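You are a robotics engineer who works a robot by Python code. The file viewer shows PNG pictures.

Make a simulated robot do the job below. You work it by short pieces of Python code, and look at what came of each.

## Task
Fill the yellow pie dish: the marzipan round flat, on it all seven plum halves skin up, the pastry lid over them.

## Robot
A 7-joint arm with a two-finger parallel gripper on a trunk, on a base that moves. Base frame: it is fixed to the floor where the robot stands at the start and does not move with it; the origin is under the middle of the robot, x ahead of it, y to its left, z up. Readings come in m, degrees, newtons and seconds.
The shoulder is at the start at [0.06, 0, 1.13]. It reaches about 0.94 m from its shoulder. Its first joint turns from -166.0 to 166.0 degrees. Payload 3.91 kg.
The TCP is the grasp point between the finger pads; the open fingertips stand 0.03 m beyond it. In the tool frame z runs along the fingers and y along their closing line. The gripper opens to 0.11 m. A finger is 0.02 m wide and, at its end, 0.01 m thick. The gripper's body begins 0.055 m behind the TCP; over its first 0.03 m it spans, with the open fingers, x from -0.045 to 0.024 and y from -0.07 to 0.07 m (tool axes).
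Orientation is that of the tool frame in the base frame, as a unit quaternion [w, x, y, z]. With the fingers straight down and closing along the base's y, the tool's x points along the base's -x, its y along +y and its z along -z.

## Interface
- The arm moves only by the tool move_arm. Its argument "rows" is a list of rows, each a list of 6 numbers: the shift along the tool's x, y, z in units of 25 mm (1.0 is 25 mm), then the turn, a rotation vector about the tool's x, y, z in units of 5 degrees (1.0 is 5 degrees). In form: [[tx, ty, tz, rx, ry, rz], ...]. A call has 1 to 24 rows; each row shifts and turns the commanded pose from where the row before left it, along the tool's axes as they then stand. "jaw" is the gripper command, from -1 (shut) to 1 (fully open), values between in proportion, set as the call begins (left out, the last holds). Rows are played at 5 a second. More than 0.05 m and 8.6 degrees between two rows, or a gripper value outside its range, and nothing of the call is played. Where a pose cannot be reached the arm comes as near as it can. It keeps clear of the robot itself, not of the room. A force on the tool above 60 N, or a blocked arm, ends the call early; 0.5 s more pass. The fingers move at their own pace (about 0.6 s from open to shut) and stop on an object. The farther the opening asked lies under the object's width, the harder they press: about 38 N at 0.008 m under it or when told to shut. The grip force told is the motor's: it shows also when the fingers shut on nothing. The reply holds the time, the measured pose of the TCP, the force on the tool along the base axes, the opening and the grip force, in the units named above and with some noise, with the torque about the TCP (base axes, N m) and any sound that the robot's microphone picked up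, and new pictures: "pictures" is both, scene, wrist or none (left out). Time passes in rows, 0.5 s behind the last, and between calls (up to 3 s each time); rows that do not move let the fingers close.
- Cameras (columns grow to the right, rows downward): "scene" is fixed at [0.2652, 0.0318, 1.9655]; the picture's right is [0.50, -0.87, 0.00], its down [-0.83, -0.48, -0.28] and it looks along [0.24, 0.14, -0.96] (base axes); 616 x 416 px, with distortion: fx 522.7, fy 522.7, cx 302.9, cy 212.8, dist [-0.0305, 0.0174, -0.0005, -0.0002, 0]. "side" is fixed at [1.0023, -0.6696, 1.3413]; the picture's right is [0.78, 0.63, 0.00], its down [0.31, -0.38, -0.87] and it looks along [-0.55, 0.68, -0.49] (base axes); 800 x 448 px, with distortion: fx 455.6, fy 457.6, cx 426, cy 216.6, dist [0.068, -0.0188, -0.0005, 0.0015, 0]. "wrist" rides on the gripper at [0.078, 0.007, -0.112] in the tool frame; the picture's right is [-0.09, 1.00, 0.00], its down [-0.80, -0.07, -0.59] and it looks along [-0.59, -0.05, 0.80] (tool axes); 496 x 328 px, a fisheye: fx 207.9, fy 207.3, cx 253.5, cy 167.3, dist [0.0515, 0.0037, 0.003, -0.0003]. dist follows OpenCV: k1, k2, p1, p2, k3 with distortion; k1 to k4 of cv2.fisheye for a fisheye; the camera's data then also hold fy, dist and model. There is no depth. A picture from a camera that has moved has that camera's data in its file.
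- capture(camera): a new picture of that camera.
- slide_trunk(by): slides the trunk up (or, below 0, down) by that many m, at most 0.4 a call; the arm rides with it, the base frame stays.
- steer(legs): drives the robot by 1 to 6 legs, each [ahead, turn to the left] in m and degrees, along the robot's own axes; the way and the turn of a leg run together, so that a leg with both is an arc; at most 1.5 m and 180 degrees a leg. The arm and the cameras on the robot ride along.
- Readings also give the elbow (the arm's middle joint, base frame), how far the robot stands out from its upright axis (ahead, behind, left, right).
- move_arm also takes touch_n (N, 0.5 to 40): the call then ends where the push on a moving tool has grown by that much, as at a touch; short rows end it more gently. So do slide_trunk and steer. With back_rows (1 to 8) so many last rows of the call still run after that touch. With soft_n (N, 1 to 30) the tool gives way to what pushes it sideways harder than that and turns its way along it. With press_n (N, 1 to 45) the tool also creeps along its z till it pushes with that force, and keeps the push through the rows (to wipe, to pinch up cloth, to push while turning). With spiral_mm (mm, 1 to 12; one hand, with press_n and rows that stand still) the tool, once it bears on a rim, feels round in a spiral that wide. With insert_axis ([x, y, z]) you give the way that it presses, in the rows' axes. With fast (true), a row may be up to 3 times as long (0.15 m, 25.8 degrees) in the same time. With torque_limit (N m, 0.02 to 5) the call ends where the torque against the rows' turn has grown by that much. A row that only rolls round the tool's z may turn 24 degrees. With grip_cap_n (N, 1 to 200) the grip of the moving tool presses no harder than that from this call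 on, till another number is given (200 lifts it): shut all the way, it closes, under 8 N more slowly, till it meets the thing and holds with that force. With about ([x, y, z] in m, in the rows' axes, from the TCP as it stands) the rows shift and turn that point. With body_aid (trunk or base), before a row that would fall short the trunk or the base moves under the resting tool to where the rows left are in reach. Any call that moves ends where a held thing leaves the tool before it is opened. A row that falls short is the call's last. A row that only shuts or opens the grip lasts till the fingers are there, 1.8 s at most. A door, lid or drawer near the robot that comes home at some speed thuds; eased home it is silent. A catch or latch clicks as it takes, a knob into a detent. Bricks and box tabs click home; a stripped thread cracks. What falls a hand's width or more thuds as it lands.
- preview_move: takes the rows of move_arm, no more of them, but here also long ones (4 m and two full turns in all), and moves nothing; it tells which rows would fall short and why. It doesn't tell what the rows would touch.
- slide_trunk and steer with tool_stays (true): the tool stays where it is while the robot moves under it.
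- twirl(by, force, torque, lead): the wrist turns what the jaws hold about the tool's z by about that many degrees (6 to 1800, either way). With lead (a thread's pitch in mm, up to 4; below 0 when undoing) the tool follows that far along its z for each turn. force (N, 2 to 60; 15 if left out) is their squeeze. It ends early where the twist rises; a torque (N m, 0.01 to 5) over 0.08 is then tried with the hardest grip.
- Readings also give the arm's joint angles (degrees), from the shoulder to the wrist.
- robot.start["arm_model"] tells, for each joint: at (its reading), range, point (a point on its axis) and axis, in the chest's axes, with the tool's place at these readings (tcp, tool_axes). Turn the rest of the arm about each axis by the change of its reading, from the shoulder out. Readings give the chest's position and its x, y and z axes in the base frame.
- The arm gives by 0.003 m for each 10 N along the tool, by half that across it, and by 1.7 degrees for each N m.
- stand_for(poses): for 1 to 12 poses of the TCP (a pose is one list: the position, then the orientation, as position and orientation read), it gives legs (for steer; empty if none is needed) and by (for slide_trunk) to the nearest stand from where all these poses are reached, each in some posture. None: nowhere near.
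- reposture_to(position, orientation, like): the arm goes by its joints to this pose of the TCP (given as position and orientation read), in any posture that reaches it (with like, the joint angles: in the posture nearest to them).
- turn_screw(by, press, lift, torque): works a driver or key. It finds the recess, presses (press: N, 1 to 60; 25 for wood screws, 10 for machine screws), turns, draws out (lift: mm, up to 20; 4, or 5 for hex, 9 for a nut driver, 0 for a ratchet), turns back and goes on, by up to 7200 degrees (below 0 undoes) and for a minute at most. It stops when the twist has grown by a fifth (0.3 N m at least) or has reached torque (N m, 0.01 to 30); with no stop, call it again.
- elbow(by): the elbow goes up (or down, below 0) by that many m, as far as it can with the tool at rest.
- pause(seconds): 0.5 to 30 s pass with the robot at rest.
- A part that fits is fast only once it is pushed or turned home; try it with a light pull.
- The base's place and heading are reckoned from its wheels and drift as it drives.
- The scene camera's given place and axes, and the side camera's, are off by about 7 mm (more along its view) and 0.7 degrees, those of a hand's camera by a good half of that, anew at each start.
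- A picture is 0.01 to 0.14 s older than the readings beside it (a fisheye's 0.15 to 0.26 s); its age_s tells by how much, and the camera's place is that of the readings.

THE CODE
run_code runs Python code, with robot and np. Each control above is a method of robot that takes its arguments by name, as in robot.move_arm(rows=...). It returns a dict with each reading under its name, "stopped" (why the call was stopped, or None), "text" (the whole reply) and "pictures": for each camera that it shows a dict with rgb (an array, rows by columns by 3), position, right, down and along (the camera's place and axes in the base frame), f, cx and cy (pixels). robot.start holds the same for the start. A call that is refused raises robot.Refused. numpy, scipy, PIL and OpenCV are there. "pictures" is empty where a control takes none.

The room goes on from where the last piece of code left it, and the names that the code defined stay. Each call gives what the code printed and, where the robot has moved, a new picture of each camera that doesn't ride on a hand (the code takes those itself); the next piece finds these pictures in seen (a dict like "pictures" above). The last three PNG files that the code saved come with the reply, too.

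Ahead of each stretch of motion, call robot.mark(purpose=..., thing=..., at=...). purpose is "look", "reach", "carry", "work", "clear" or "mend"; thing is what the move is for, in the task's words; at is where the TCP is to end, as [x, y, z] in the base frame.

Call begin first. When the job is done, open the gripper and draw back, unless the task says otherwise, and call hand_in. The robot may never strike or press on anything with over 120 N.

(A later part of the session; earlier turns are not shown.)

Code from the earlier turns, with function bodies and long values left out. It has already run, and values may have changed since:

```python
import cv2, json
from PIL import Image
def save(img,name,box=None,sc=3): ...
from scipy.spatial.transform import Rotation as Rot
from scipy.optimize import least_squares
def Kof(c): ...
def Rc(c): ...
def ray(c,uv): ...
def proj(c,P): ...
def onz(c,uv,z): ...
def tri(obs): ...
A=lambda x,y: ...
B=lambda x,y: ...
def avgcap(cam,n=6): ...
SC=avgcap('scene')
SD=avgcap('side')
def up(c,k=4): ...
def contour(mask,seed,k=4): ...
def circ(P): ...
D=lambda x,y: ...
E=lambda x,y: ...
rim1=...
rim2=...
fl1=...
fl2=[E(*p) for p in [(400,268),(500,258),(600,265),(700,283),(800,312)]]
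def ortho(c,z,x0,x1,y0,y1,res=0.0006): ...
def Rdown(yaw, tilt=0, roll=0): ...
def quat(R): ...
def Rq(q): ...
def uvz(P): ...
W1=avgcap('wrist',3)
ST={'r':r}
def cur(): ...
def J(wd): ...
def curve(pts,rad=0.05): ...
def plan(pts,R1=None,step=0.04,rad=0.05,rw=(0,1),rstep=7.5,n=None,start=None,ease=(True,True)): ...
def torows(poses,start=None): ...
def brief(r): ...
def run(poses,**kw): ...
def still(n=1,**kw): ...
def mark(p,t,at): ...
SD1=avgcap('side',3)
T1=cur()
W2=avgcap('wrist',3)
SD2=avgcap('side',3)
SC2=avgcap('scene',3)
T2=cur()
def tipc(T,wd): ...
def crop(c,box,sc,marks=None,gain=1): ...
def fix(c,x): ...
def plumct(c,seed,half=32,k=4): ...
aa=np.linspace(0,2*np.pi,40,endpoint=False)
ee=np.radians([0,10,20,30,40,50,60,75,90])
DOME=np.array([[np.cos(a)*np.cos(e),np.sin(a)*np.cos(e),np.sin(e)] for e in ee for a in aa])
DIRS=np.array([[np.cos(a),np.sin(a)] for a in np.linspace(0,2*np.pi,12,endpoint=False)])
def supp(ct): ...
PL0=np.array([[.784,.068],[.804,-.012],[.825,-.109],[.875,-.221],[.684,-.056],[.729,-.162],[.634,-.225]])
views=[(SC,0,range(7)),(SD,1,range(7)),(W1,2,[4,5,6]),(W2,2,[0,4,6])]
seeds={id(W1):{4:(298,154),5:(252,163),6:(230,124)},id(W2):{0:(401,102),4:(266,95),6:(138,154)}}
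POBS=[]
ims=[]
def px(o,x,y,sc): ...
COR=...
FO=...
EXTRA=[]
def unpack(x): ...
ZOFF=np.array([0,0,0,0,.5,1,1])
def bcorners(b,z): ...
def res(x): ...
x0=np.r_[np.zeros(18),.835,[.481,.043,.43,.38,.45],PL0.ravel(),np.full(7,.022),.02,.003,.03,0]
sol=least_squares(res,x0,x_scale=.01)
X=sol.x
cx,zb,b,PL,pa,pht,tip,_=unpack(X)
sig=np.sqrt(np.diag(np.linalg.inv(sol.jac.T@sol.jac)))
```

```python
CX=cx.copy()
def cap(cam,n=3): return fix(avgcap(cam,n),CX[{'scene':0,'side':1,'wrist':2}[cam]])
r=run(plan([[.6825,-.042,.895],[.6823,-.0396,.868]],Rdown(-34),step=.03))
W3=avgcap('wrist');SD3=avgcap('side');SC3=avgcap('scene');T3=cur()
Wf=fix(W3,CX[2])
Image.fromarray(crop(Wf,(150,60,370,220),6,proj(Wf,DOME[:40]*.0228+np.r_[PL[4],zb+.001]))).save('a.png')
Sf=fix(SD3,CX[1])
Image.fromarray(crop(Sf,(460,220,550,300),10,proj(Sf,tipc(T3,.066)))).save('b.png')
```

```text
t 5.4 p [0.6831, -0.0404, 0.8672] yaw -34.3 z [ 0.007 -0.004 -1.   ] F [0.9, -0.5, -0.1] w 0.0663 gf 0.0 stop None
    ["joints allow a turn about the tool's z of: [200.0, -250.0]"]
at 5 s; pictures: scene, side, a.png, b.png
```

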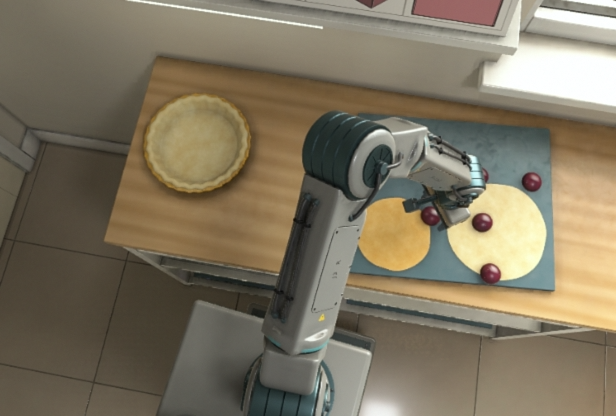

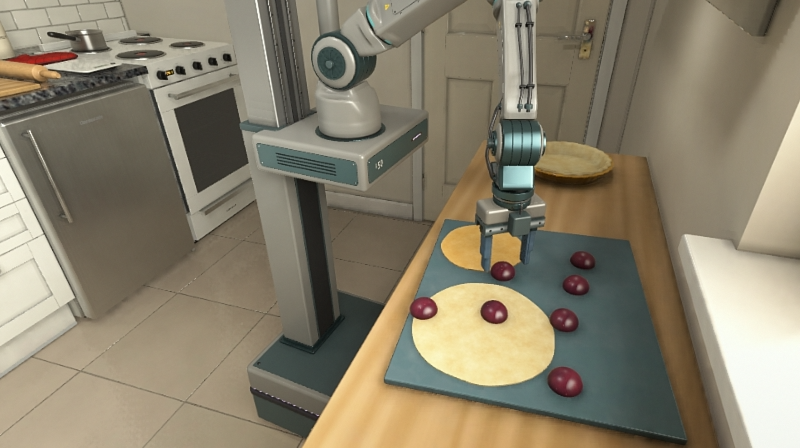

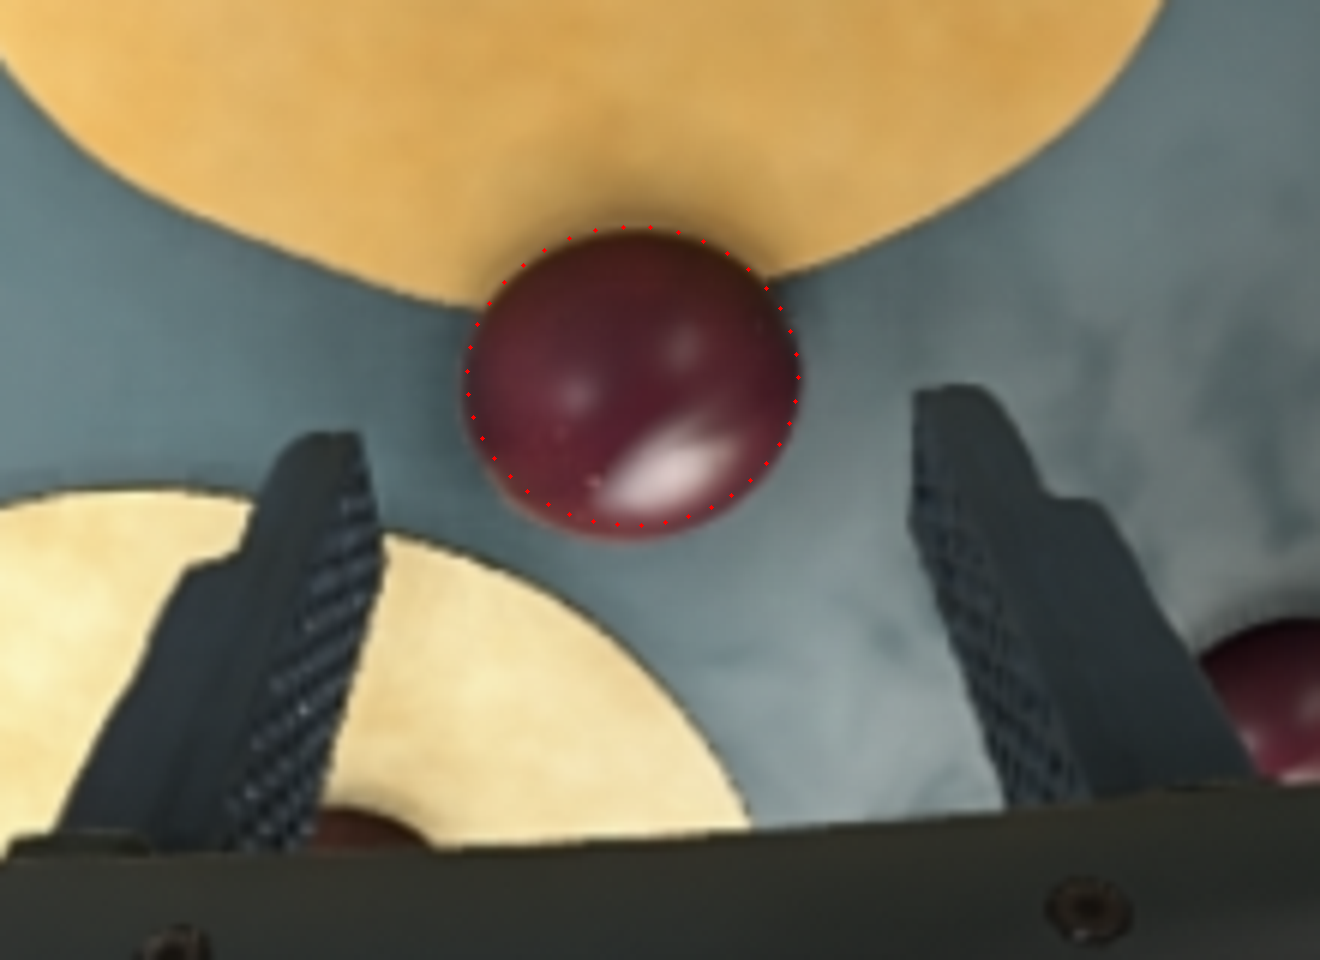

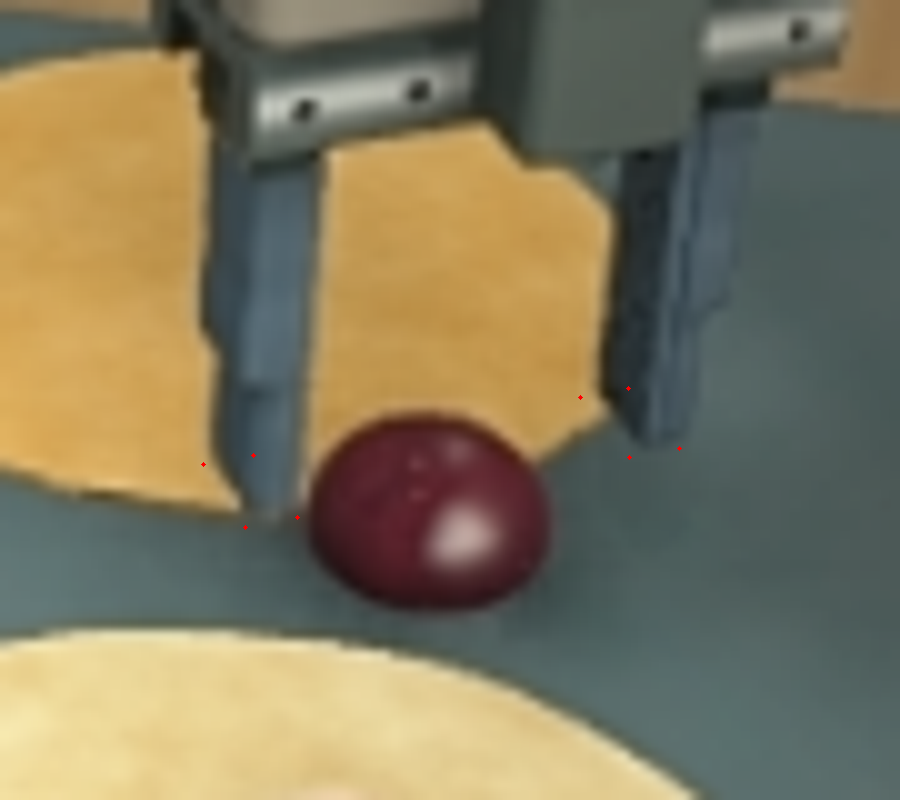

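```python
def meas():
    r=ST['r'];return np.array(r['position'],float),Rq(r['orientation'])
def applyrows(T,rows):
    p,R=T
    for w_ in rows:
        p=p+R@np.array(w_[:3])*.025;R=R@Rot.from_rotvec(np.radians(np.array(w_[3:])*5)).as_matrix()
    return p,R
ST['cmd']=applyrows((np.array([.684,-.055,.925]),Rdown(-34)),torows([(np.array([.6823,-.0396,.868]),Rdown(-34))],start=T2))
def cur(): return ST['cmd']
def after(r,T):
    ST['r']=r;m=meas()
    ST['cmd']=m if (r['stopped'] or np.linalg.norm(m[0]-T[0])>.005) else T
    brief(r);return r
def run(poses,**kw):
    rows=torows(poses);assert len(rows)<=24,len(rows)
    return after(robot.move_arm(rows=rows,**kw),poses[-1])
def still(n=1,**kw): return after(robot.move_arm(rows=[[0]*6]*n,**kw),cur())
print(ST['cmd'])
r=run(plan([[.6823,-.0396,.838]],Rdown(-34),n=8,ease=(False,False),rw=(0,.4)),touch_n=2.5)
print(r['text'])
```

```text
(array([ 0.6833, -0.0409,  0.868 ]), array([[-0.8263,  0.5633,  0.0038],
       [ 0.5633,  0.8263, -0.0012],
       [-0.0038,  0.0012, -1.    ]]))
t 7.5 p [0.6832, -0.0395, 0.8438] yaw -33.7 z [ 0.001  0.004 -1.   ] F [0.4, 0.2, 0.3] w 0.0663 gf 0.0 stop stopped in row 8: the force on the tool changed by as much as was asked; the commanded pose now lies on the row's line, as far along as the tool got
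    ["joints allow a turn about the tool's z of: [200.0, -250.0]", "stopped in row 8: the force on the tool changed by as much as was asked; the commanded pose now lies on the row's line, as far along as the tool got"]
time_s: 7.5
position: [0.6832, -0.0395, 0.8438]
orientation: [0.0, 0.29, 0.957, 0.002]
contact_force: [0.4, 0.2, 0.3]
wrist_torque: [-0.01, 0.01, 0.04]
grip_width: 0.0663
gripper_force: 0.0
joint angles: [-2.6, 55.2, -35.1, 107.5, 54.3, 35.7, -18.6]
elbow: [0.5253, 0.1134, 1.321]
joints allow a turn about the tool's z of: [200.0, -250.0]
trunk travel left (down, up): [-0.574, 0.036]
robot x, y, heading: [0.1462, 0.0151, 15.2]
stands out: [0.562, 0.25, 0.258, 0.258]
chest position: [0.1435, 0.0186, 1.1288]
chest axes: [[0.9641, 0.2655, -0.0001], [-0.2655, 0.9641, -0.0001], [0.0, 0.0001, 1.0]]
stopped in row 8: the force on the tool changed by as much as was asked; the commanded pose now lies on the row's line, as far along as the tool got
at 8 s; pictures: scene, side
```

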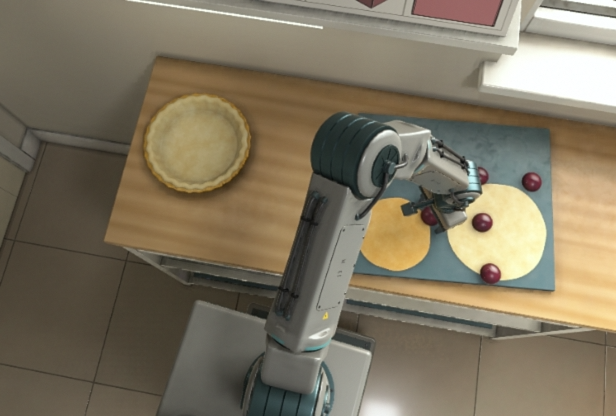

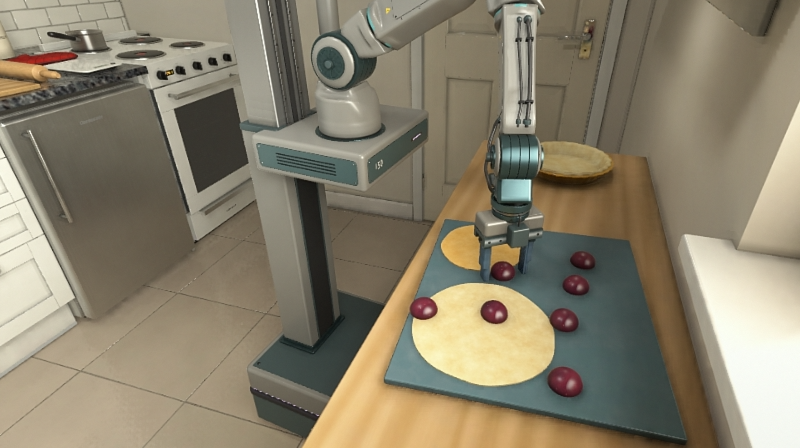

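```python
ST['cmd']=(np.array([.6823,-.0396,.8438]),Rdown(-34))
def run(poses,**kw):
    T0=cur();rows=torows(poses);assert len(rows)<=24,len(rows)
    r=robot.move_arm(rows=rows,**kw);ST['r']=r;m=meas();T=poses[-1]
    if r['stopped'] and 'on the row' in r['stopped']:
        al=[T0]+list(poses);best=None
        for (a,Ra),(b_,Rb) in zip(al[:-1],al[1:]):
            d=b_-a;t=np.clip((m[0]-a)@d/max(d@d,1e-12),0,1);q=a+t*d;e=np.linalg.norm(q-m[0])
            if best is None or e<best[0]: best=(e,q,Ra@Rot.from_rotvec(t*Rot.from_matrix(Ra.T@Rb).as_rotvec()).as_matrix())
        ST['cmd']=(best[1],best[2])
    elif r['stopped'] or np.linalg.norm(m[0]-T[0])>.006: ST['cmd']=m
    else: ST['cmd']=T
    brief(r);return r
def brief(r):
    R=Rq(r['orientation'])
    print('t',r['time_s'],'p',r['position'],'yaw %.1f'%np.degrees(np.arctan2(-R[0,1],R[1,1])),'z',np.round(R[:,2],3),'F',r['contact_force'],'w',r['grip_width'],'gf',r['gripper_force'],'stop',r['stopped'])
    extra=[l for l in r['text'].split('\n') if l.split(':')[0] not in ('time_s','position','orientation','contact_force','wrist_torque','grip_width','gripper_force','joint angles','elbow','trunk travel left (down, up)','robot x, y, heading','stands out','chest position','chest axes',"joints allow a turn about the tool's z of") and l!=r['stopped']]
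    if extra: print('   ',extra)
ZB=.8438
p=np.array([.6823,-.0396,ZB+.0015]);R=Rdown(-34)
r=run([(p,R)]*4,jaw=-1,grip_cap_n=8)
W=cap('wrist');S=cap('side')
Image.fromarray(np.hstack([crop(W,(170,70,350,210),5),crop(S,(460,220,560,320),7)])).save('a.png')
```

```text
t 8.8 p [0.6827, -0.0405, 0.8456] yaw -33.6 z [ 0.001  0.002 -1.   ] F [-0.8, 0.7, -0.6] w 0.0505 gf 0.0 stop None
    ['mean force: [0.22, 0.11, -0.08]']
at 9 s; pictures: scene, side, a.png
```

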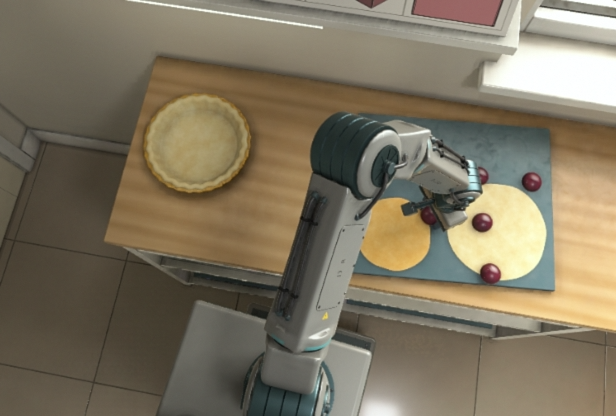

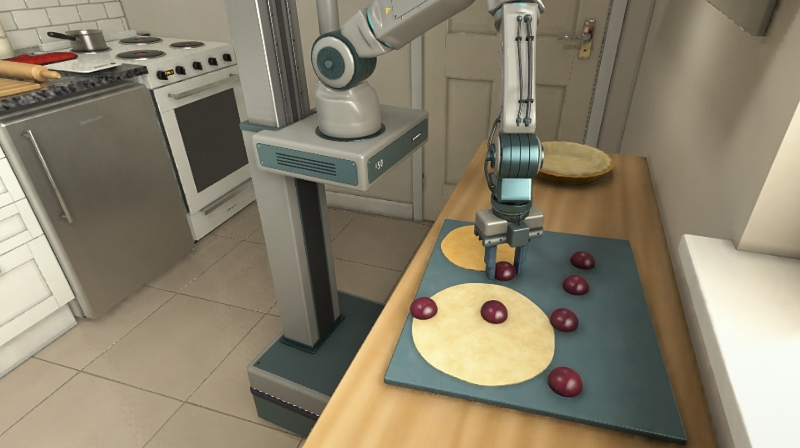

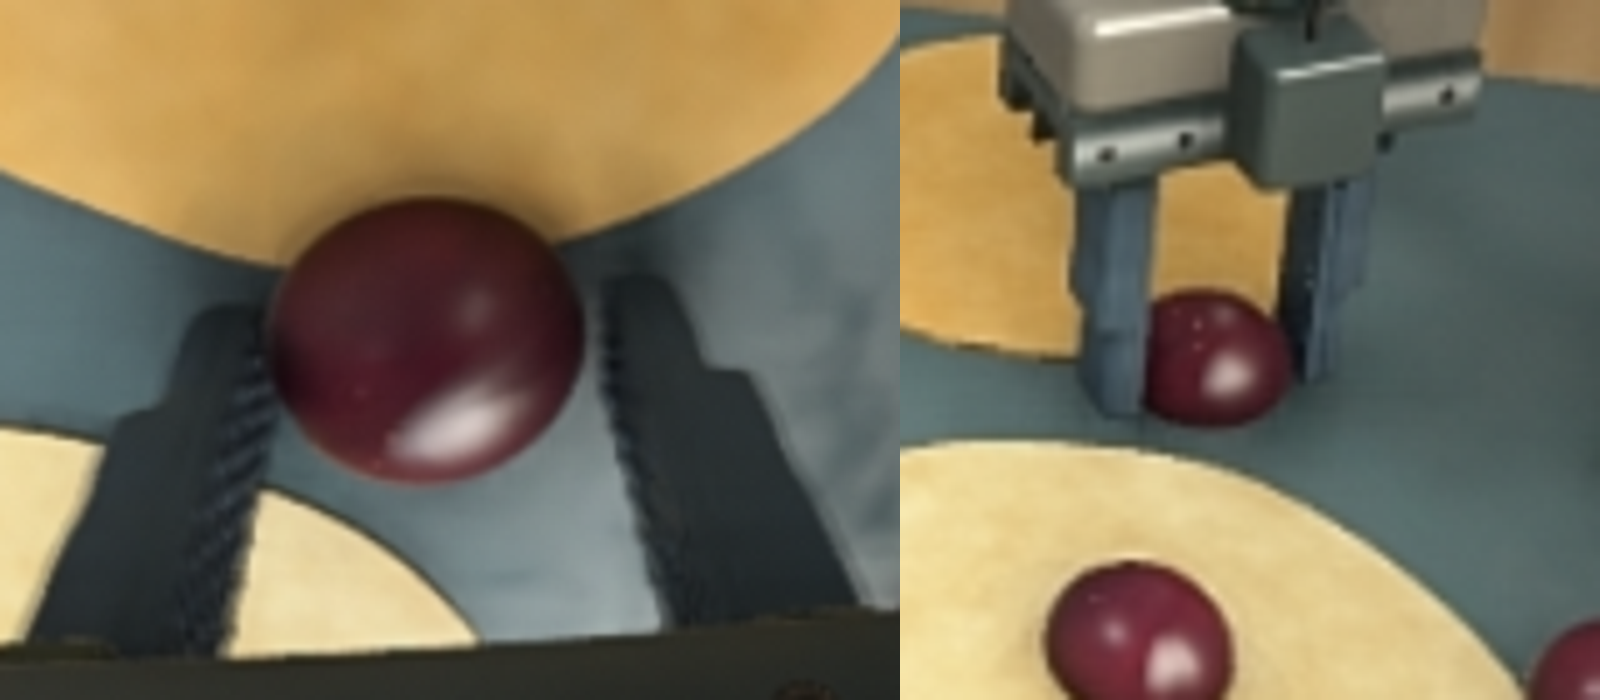

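```python
r=still(1,jaw=-1)
W=cap('wrist');S=cap('side')
Image.fromarray(np.hstack([crop(W,(170,70,350,210),5),crop(S,(460,220,560,320),7)])).save('a.png')
```

```text
t 9.6 p [0.6828, -0.0406, 0.846] yaw -33.6 z [ 0.001  0.002 -1.   ] F [1.0, 0.0, 0.1] w 0.0447 gf 6.5 stop None
    ['mean force: [0.58, -0.56, 0.21]']
at 10 s; pictures: scene, side, a.png
```

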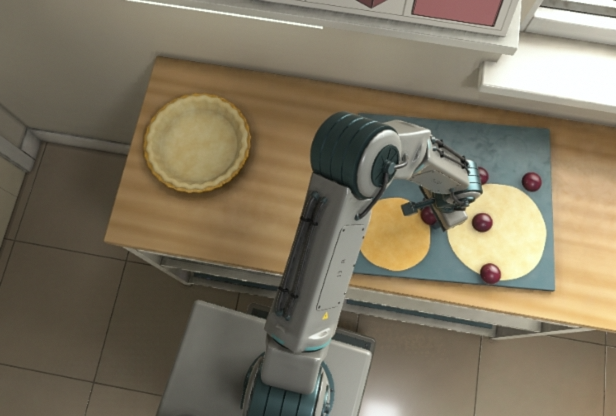

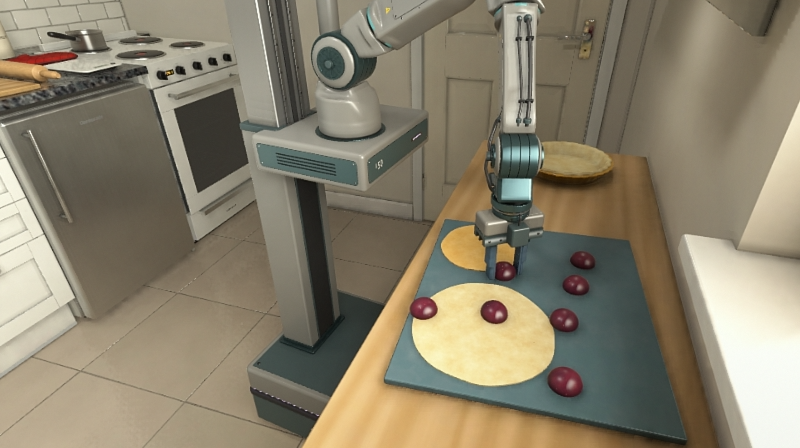

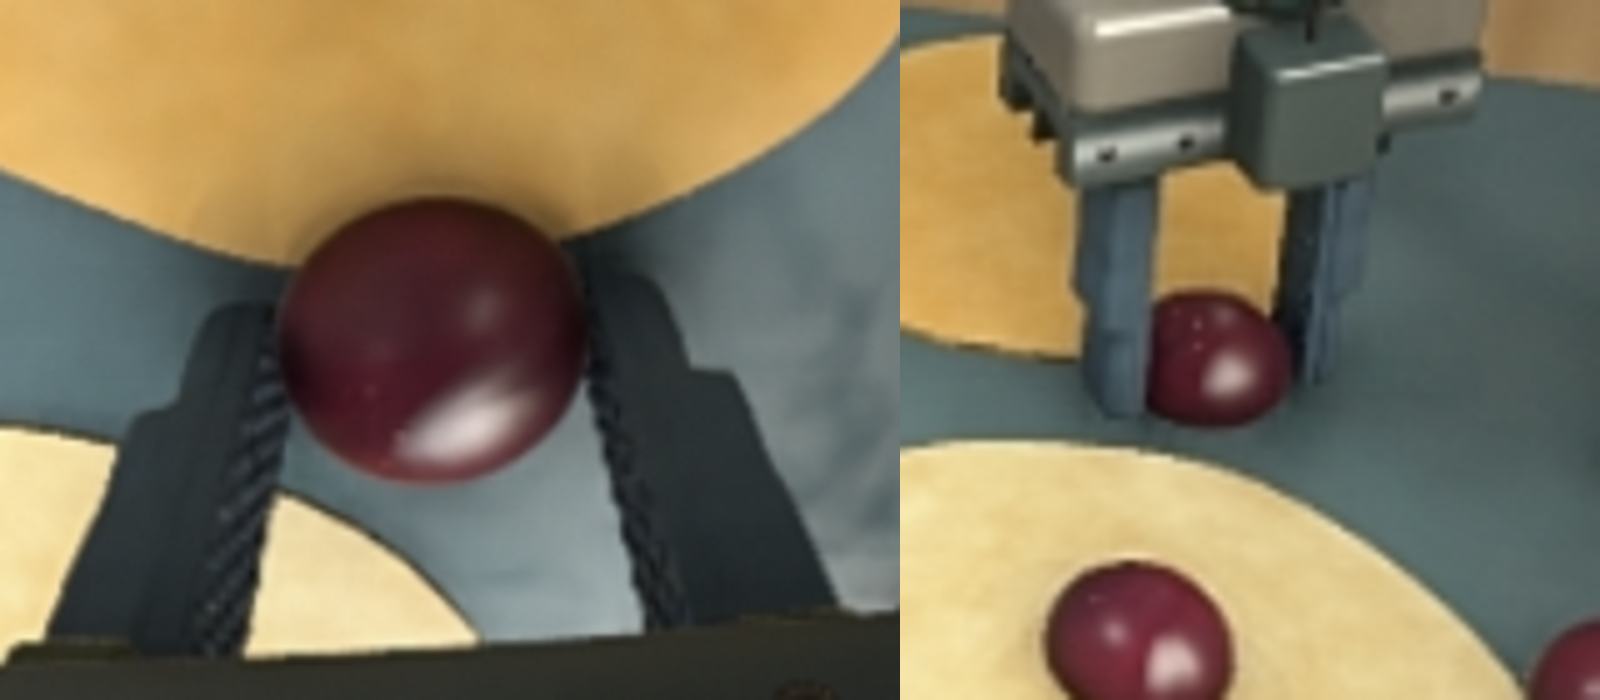

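```python
tgt=np.array([.735,-.029,ZB+.0012])
mark('carry','plum half off the marzipan round',tgt)
p=cur()[0]
r=run(plan([p+[0,0,.022],tgt+[0,0,.022],tgt],step=.02,rad=.02))
W=cap('wrist');S=cap('side')
Image.fromarray(np.hstack([crop(W,(170,70,350,210),5),crop(S,(490,230,590,330),7)])).save('a.png')
SCc=fix(SC,CX[0]);SDc=fix(SD,CX[1])
OUT={}
for nm,c,sm,sl in (('scene',SCc,(390,235),(505,245)),('side',SDc,(480,245),(480,350))):
    U=up(c);m=(U[...,1]>140)&(U[...,0]>U[...,2]+30)
    for n2,sd in (('marz',sm),('lid',sl)):
        ct=contour(m,sd);h=cv2.convexHull(ct.astype(np.float32)).reshape(-1,2);P=onz(c,h,zb+.002);cc,rr=circ(P);d=np.linalg.norm(P[:,:2]-cc,axis=1)
        OUT[nm,n2]=P;print(nm,n2,cc,rr,np.percentile(d,[5,25,50,75,95]))
for z in (0.83,0.835,0.84,0.845,.85):
    print(z,circ(onz(SCc,np.array(rim1),z)),circ(onz(SDc,np.array(rim2),z)))
for z in (0.81,0.815,0.82):
    cc,rr=circ(onz(SCc,np.array(fl1),z));print(z,cc,rr,np.linalg.norm(onz(SDc,np.array(fl2),z)[:,:2]-cc,axis=1))
print(tri([(SCc,(105,241)),(SDc,B(457,81))]),tri([(SCc,(157,57)),(SDc,B(1106,149))]))
```

```text
t 11.0 p [0.7338, -0.0292, 0.8445] yaw -33.7 z [ 0.001  0.002 -1.   ] F [1.4, 0.5, 0.6] w 0.0447 gf 6.8 stop None
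scene marz [0.6023 0.0132] 0.08458102013299437 [0.0827 0.0839 0.0846 0.0852 0.0863]
scene lid [ 0.7297 -0.1806] 0.11145987853973505 [0.109  0.1103 0.1114 0.1127 0.1136]
side marz [0.603 0.012] 0.08456672194239699 [0.0829 0.0839 0.0845 0.0853 0.0859]
side lid [ 0.7304 -0.1831] 0.11257247011694797 [0.1102 0.1114 0.1128 0.1137 0.1147]
0.83 (array([0.5528, 0.5116]), np.float64(0.12580835764062773)) (array([0.5483, 0.5183]), np.float64(0.1262499284980077))
0.835 (array([0.5516, 0.5095]), np.float64(0.12525067128611048)) (array([0.5528, 0.5066]), np.float64(0.1250021251751717))
0.84 (array([0.5503, 0.5074]), np.float64(0.12469298493159421)) (array([0.5573, 0.4949]), np.float64(0.12375432185234038))
0.845 (array([0.549 , 0.5053]), np.float64(0.12413529857707646)) (array([0.5617, 0.4833]), np.float64(0.12250651852950599))
0.85 (array([0.5478, 0.5032]), np.float64(0.12357761222255925)) (array([0.5662, 0.4716]), np.float64(0.12125871520667106))
0.81 [0.5529 0.5096] 0.09252924546211322 [0.0944 0.096  0.0949 0.095  0.098 ]
0.815 [0.5516 0.5075] 0.09212622563180047 [0.0844 0.0846 0.0836 0.0851 0.0908]
0.82 [0.5504 0.5054] 0.09172320580149108 [0.0749 0.0732 0.0724 0.0757 0.0845]
(array([0.2503, 0.5655, 0.7999]), [0.0013191828007318598, 0.001319182800731768]) (array([0.7015, 0.7452, 0.7993]), [0.0026899412923028047, 0.0026899412923028863])
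at 11 s; pictures: scene, side, a.png
```

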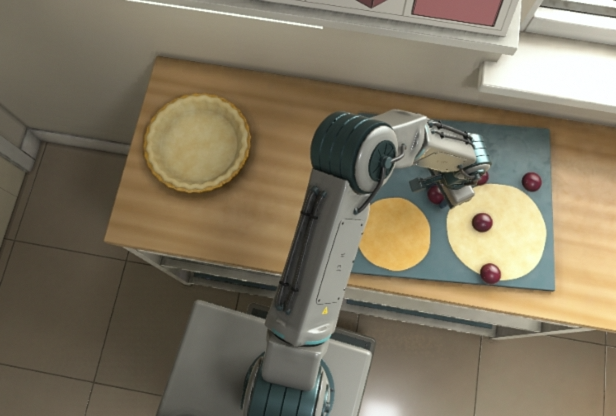

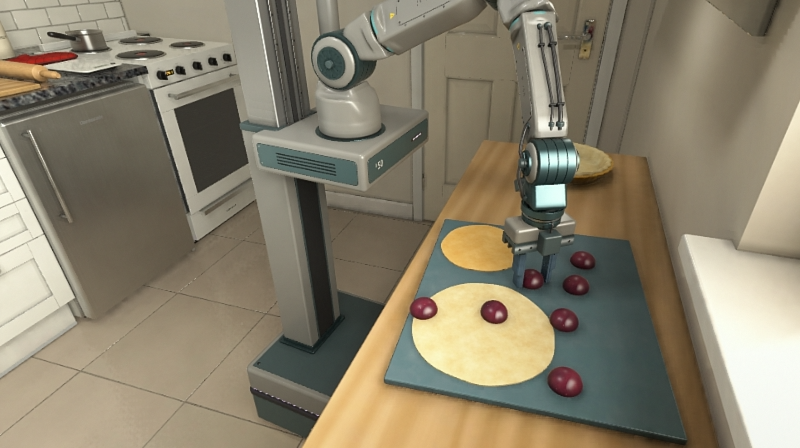

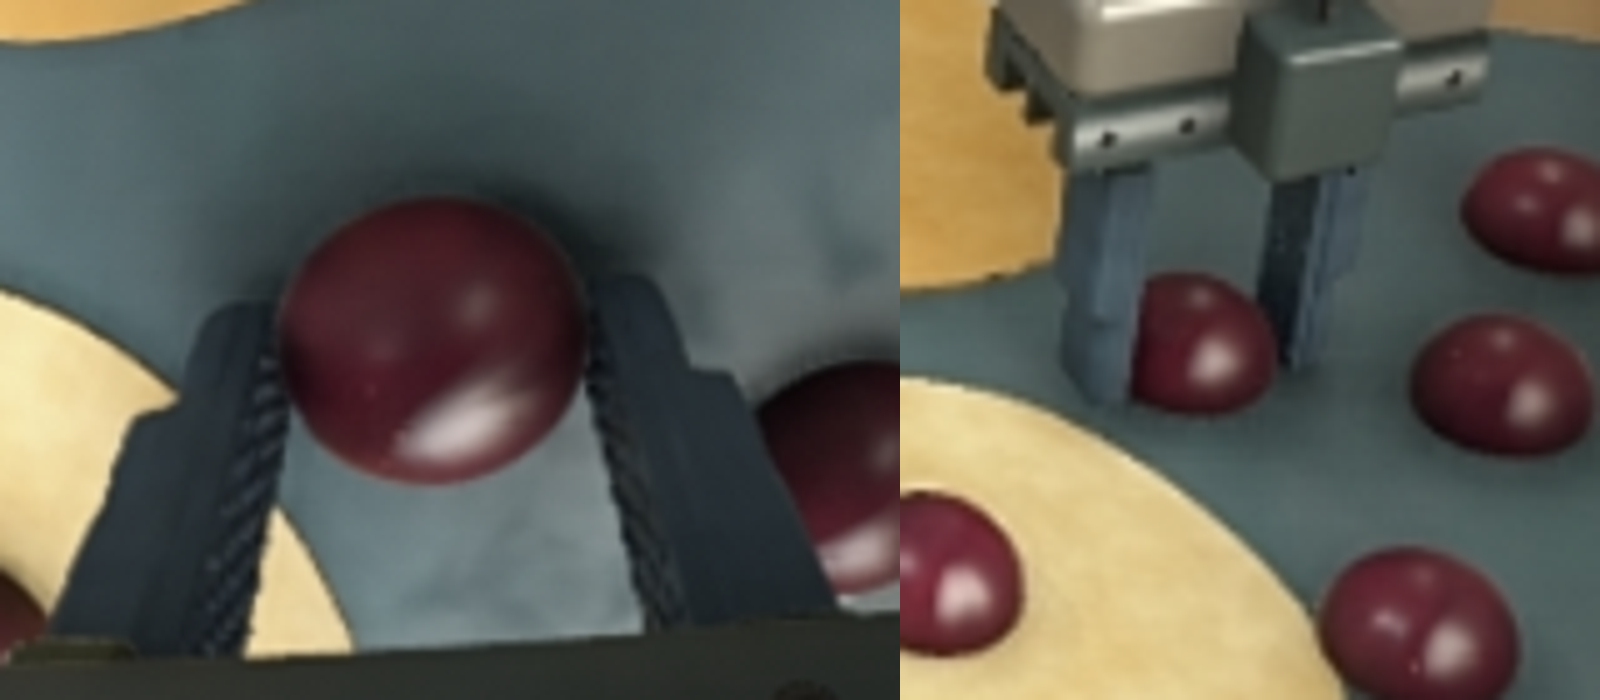

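```python
MC=np.array([.6025,.0125]);dvec=np.array([np.cos(np.radians(20)),np.sin(np.radians(20)),0])
Pm=OUT['scene','marz'];edge=((Pm[:,:2]-MC)@dvec[:2]).max();print(edge,((OUT['side','marz'][:,:2]-MC)@dvec[:2]).max())
pin=np.r_[MC,0]+dvec*(edge-.006-.022)
p,R=cur()
mark('clear','plum half',p+[0,0,.03])
r=run([(p,R)],jaw=J(.054))
mark('reach','marzipan round',pin+[0,0,ZB+.002])
r=run(plan([p+[0,0,.045],pin+[0,0,ZB+.045],pin+[0,0,ZB+.018]],Rdown(-70),step=.03,rad=.025,rw=(.2,.9)))
W=cap('wrist');S=cap('side')
foot=tipc((pin+[0,0,zb+.002+.03],Rdown(-70)),.044)
Image.fromarray(crop(W,(60,0,440,220),4,np.vstack([proj(W,foot),proj(W,Pm)]))).save('a.png')
```

```text
0.08640750945261823 0.08614561432362453
t 11.6 p [0.7337, -0.029, 0.8443] yaw -33.7 z [ 0.001  0.002 -1.   ] F [0.0, 0.0, 0.4] w 0.0544 gf 0.1 stop None
    ['mean force: [-0.2, -0.18, 0.25]']
t 13.9 p [0.6575, 0.0311, 0.862] yaw -70.0 z [ 0.002 -0.004 -1.   ] F [-0.1, -0.4, 0.4] w 0.0544 gf 0.1 stop None
at 14 s; pictures: scene, side, a.png
```

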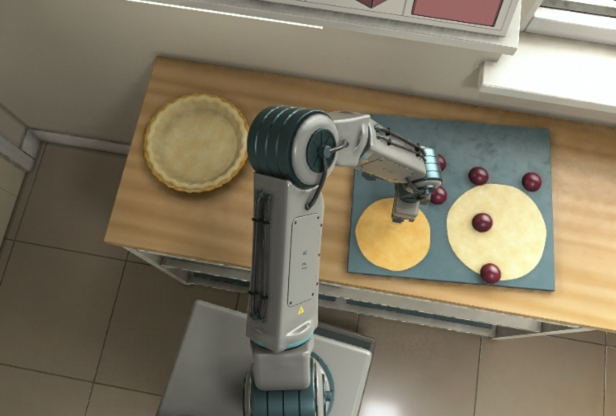

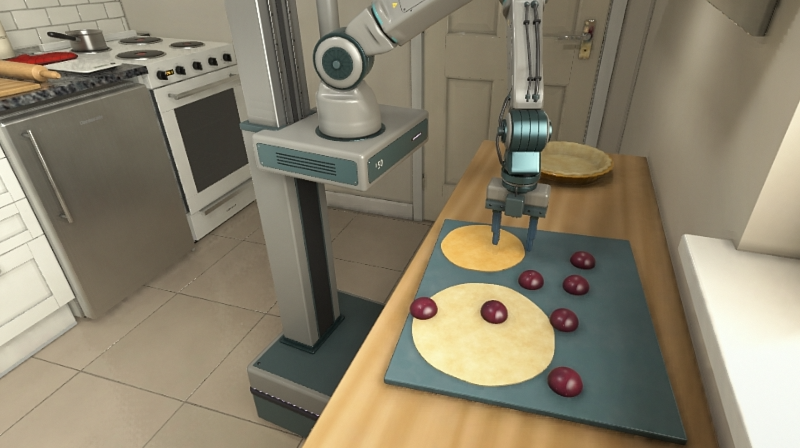

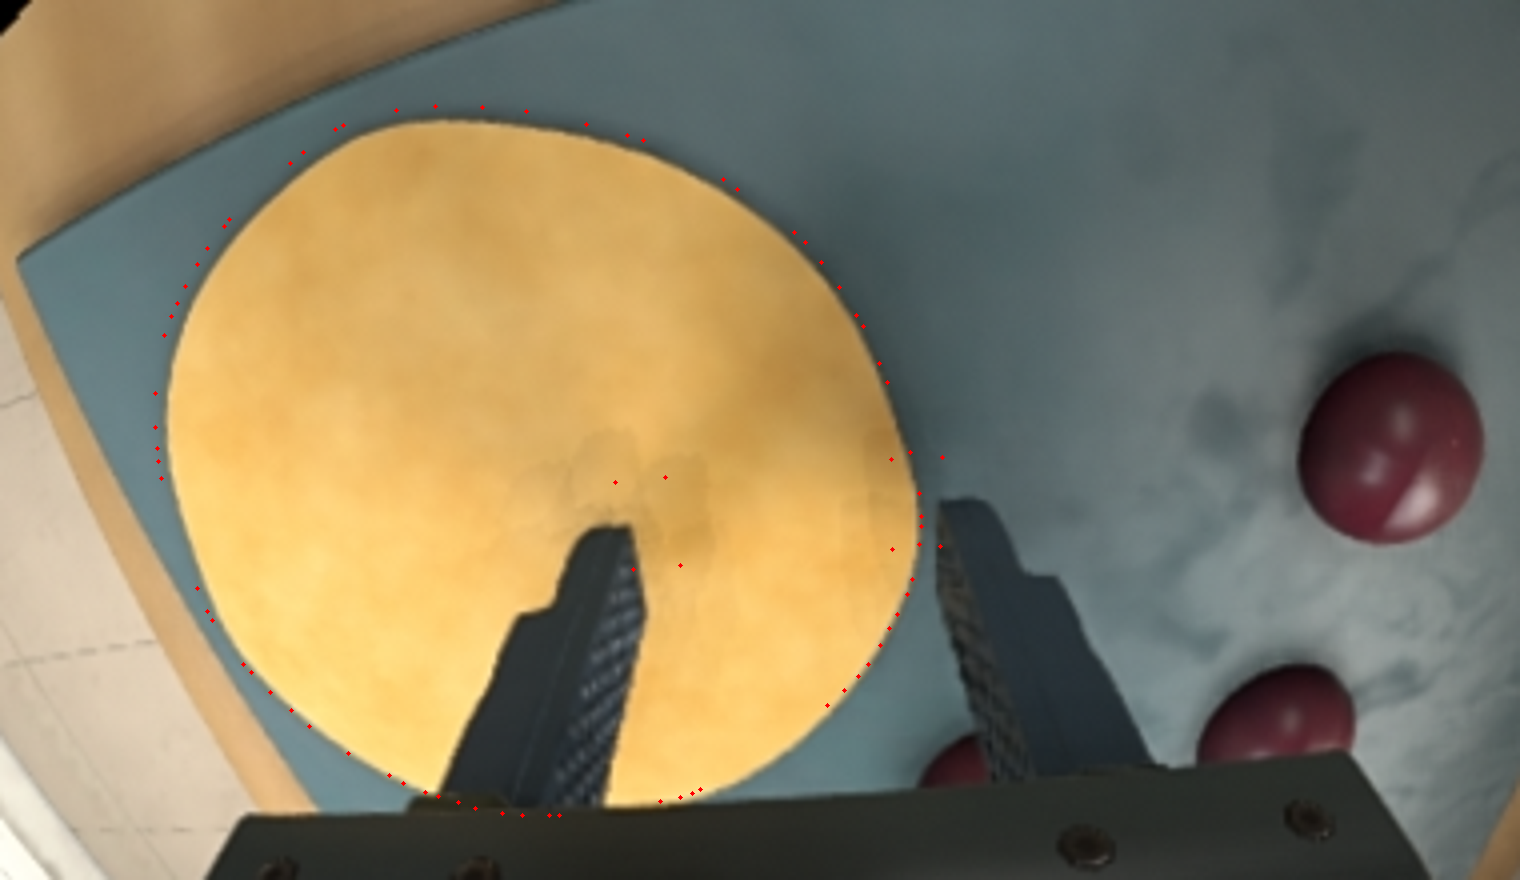

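```python
pin=pin-dvec*.0015
r=run(plan([pin+[0,0,ZB+.007],pin+[0,0,ZB-.003]],Rdown(-70),n=5,ease=(False,False)),jaw=J(.044),touch_n=3,grip_cap_n=15)
W=cap('wrist');S=cap('side')
Image.fromarray(np.hstack([crop(W,(170,70,350,210),5),crop(S,(460,200,560,300),7)])).save('a.png')
```

```text
t 15.6 p [0.6554, 0.0299, 0.8459] yaw -69.8 z [-0.001 -0.004 -1.   ] F [-0.9, 0.1, 1.4] w 0.0421 gf 0.0 stop stopped in row 5: the force on the tool changed by as much as was asked; the commanded pose now lies on the row's line, as far along as the tool got
at 16 s; pictures: scene, side, a.png
```

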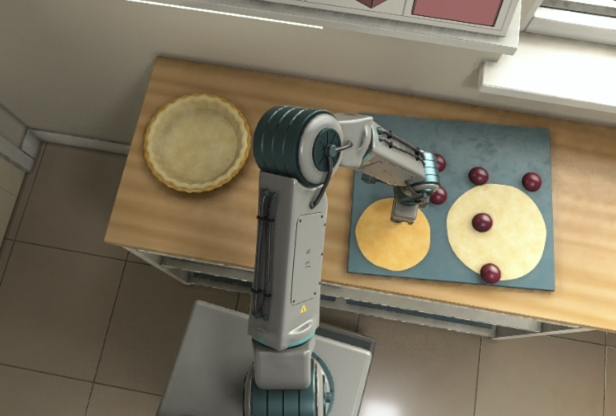

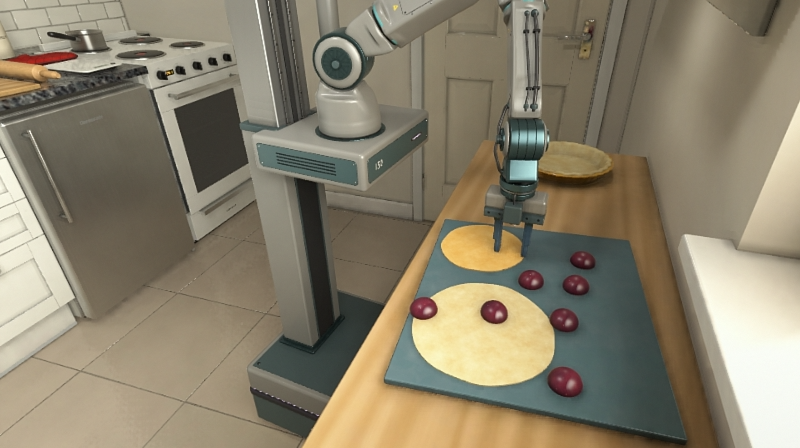

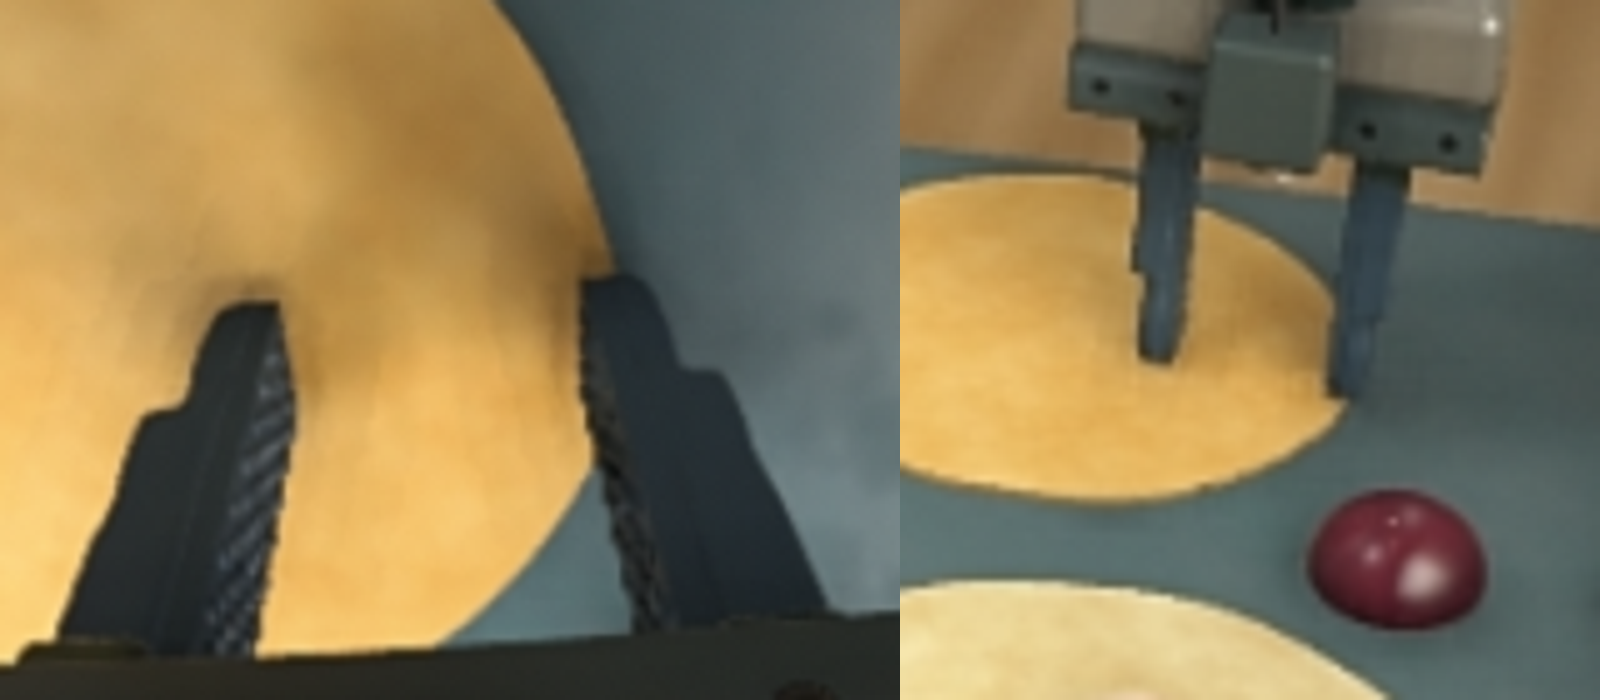

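```python
r=still(3,press_n=5)
r=still(5,press_n=5,jaw=-1)
W=cap('wrist');S=cap('side')
Image.fromarray(np.hstack([crop(W,(140,40,360,215),4),crop(S,(440,195,540,295),7)])).save('a.png')
```

```text
t 16.5 p [0.6553, 0.0299, 0.8457] yaw -69.8 z [-0.002  0.001 -1.   ] F [-0.1, 0.1, 6.2] w 0.0446 gf 1.7 stop None
    ['mean force: [-0.52, 0.17, 4.5]']
t 19.9 p [0.6558, 0.0302, 0.8458] yaw -70.0 z [-0.002  0.001 -1.   ] F [0.6, -0.7, 4.9] w 0.0003 gf 18.9 stop None
    ['mean force: [-0.02, -0.02, 5.38]']
at 20 s; pictures: scene, side, a.png
```

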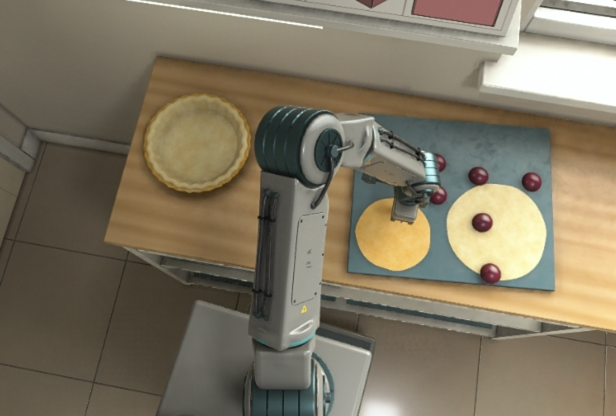

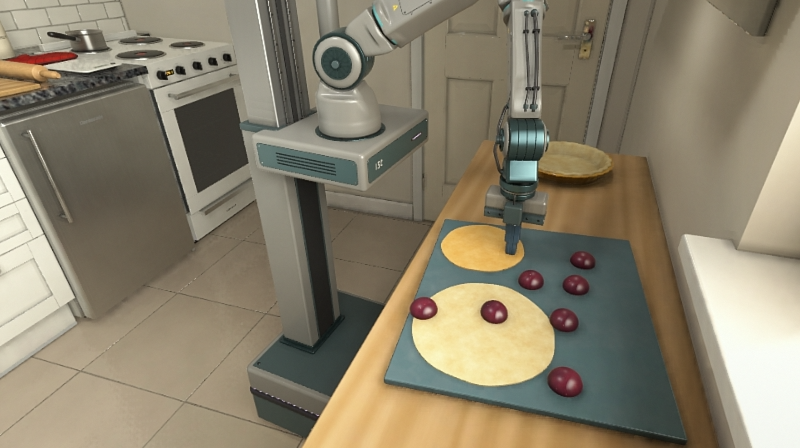

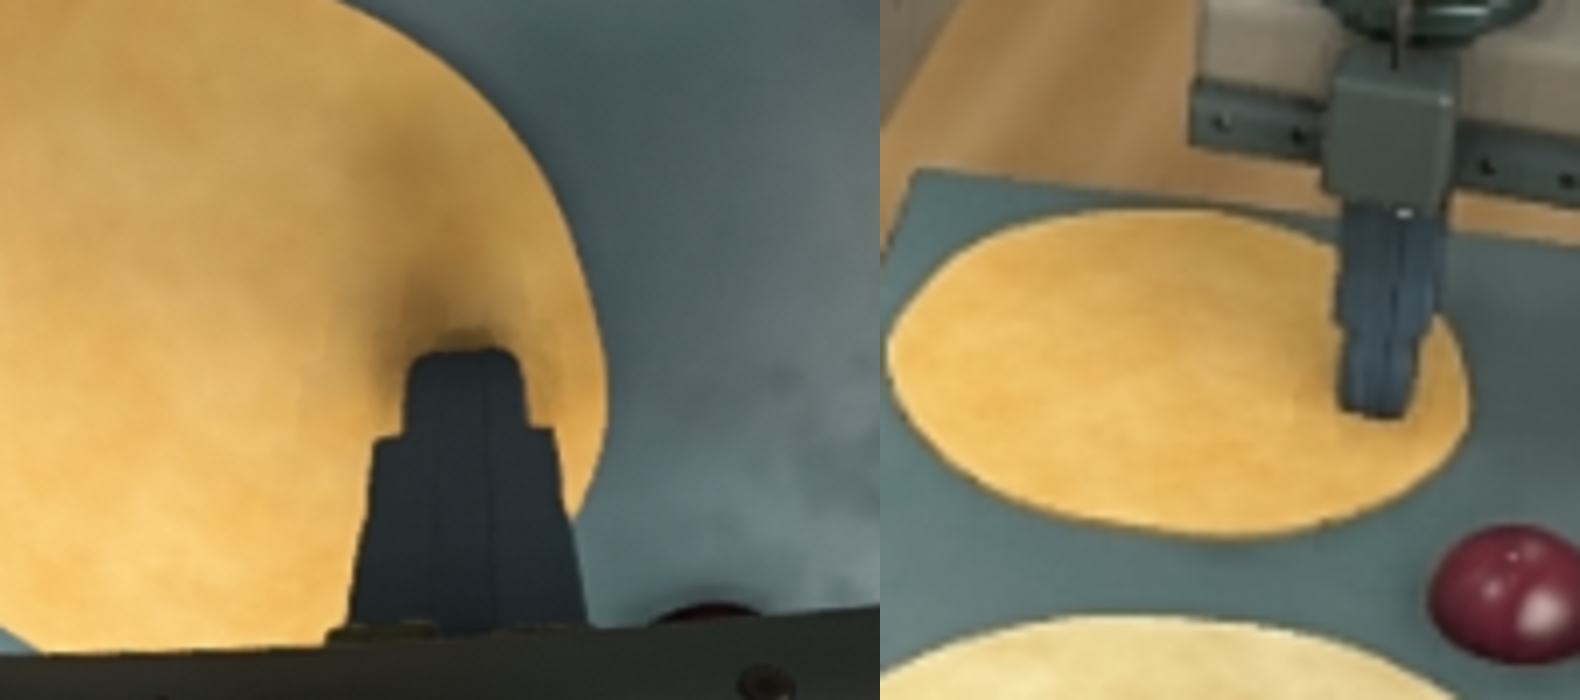

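```python
ST['cmd']=(meas()[0],Rdown(-70))
p=cur()[0];pinM=p.copy()
mark('carry','marzipan round',[.552+.058*.94,.509+.058*.342,.845])
r=run(plan([p+[0,0,.025]-dvec*.003],step=.01))
W=cap('wrist');S=cap('side')
Image.fromarray(np.hstack([crop(W,(140,40,360,215),4),crop(S,(440,195,540,295),7)])).save('a.png')
```

```text
t 21.0 p [0.652, 0.0293, 0.8687] yaw -70.0 z [ 0.  0. -1.] F [0.0, -0.1, 0.5] w 0.0003 gf 19.0 stop None
at 21 s; pictures: scene, side, a.png
```

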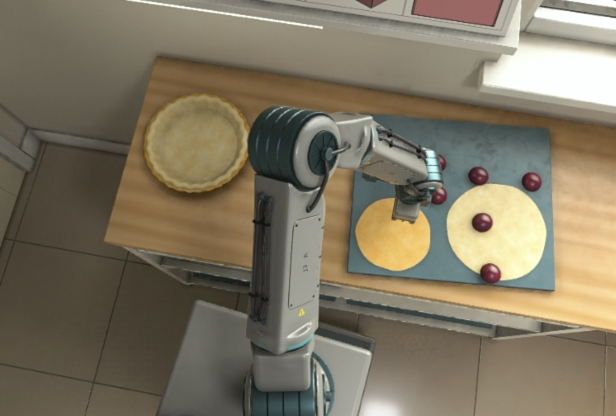

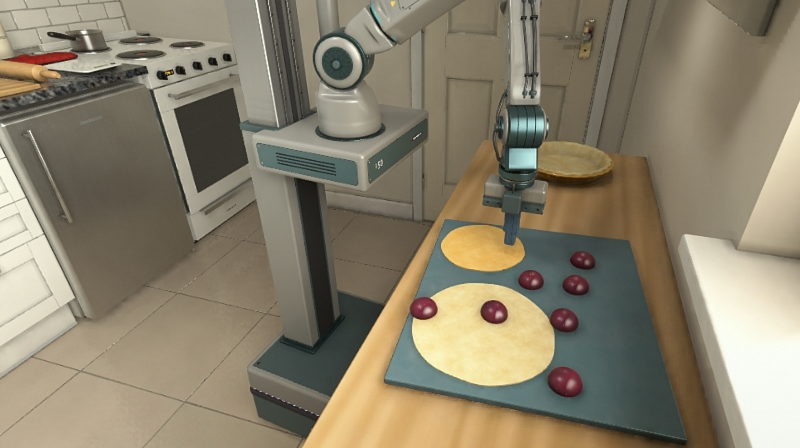

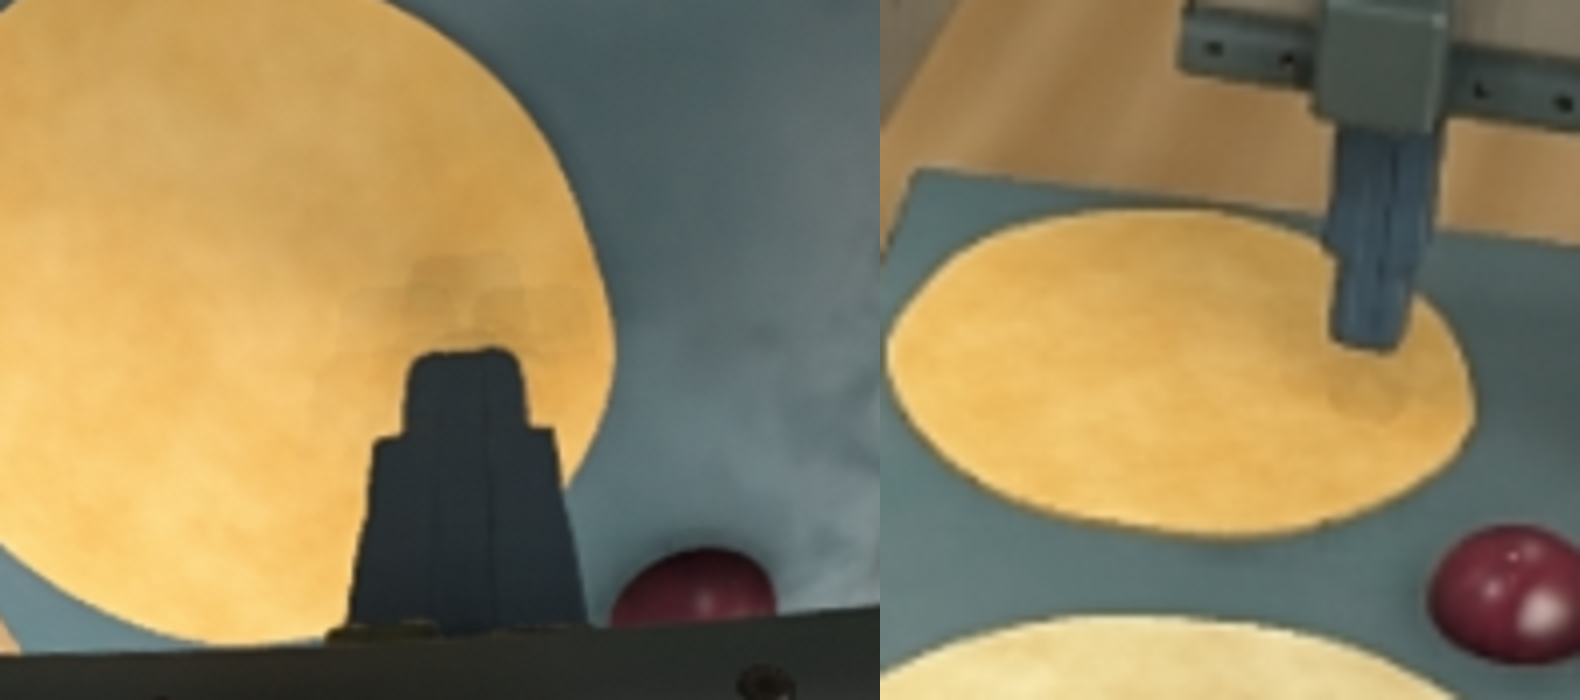

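```python
W=cap('wrist',8)
Image.fromarray(ortho(W,zb+.001,.50,.72,-.1,.12,.00025)).save('a.png')
import matplotlib; matplotlib.use('Agg')
```

```text
Traceback (most recent call last):
  File "code21", line 4, in <module>
    import matplotlib; matplotlib.use('Agg')
    ^^^^^^^^^^^^^^^^^
ModuleNotFoundError: No module named 'matplotlib'
at 21 s; pictures: a.png
```

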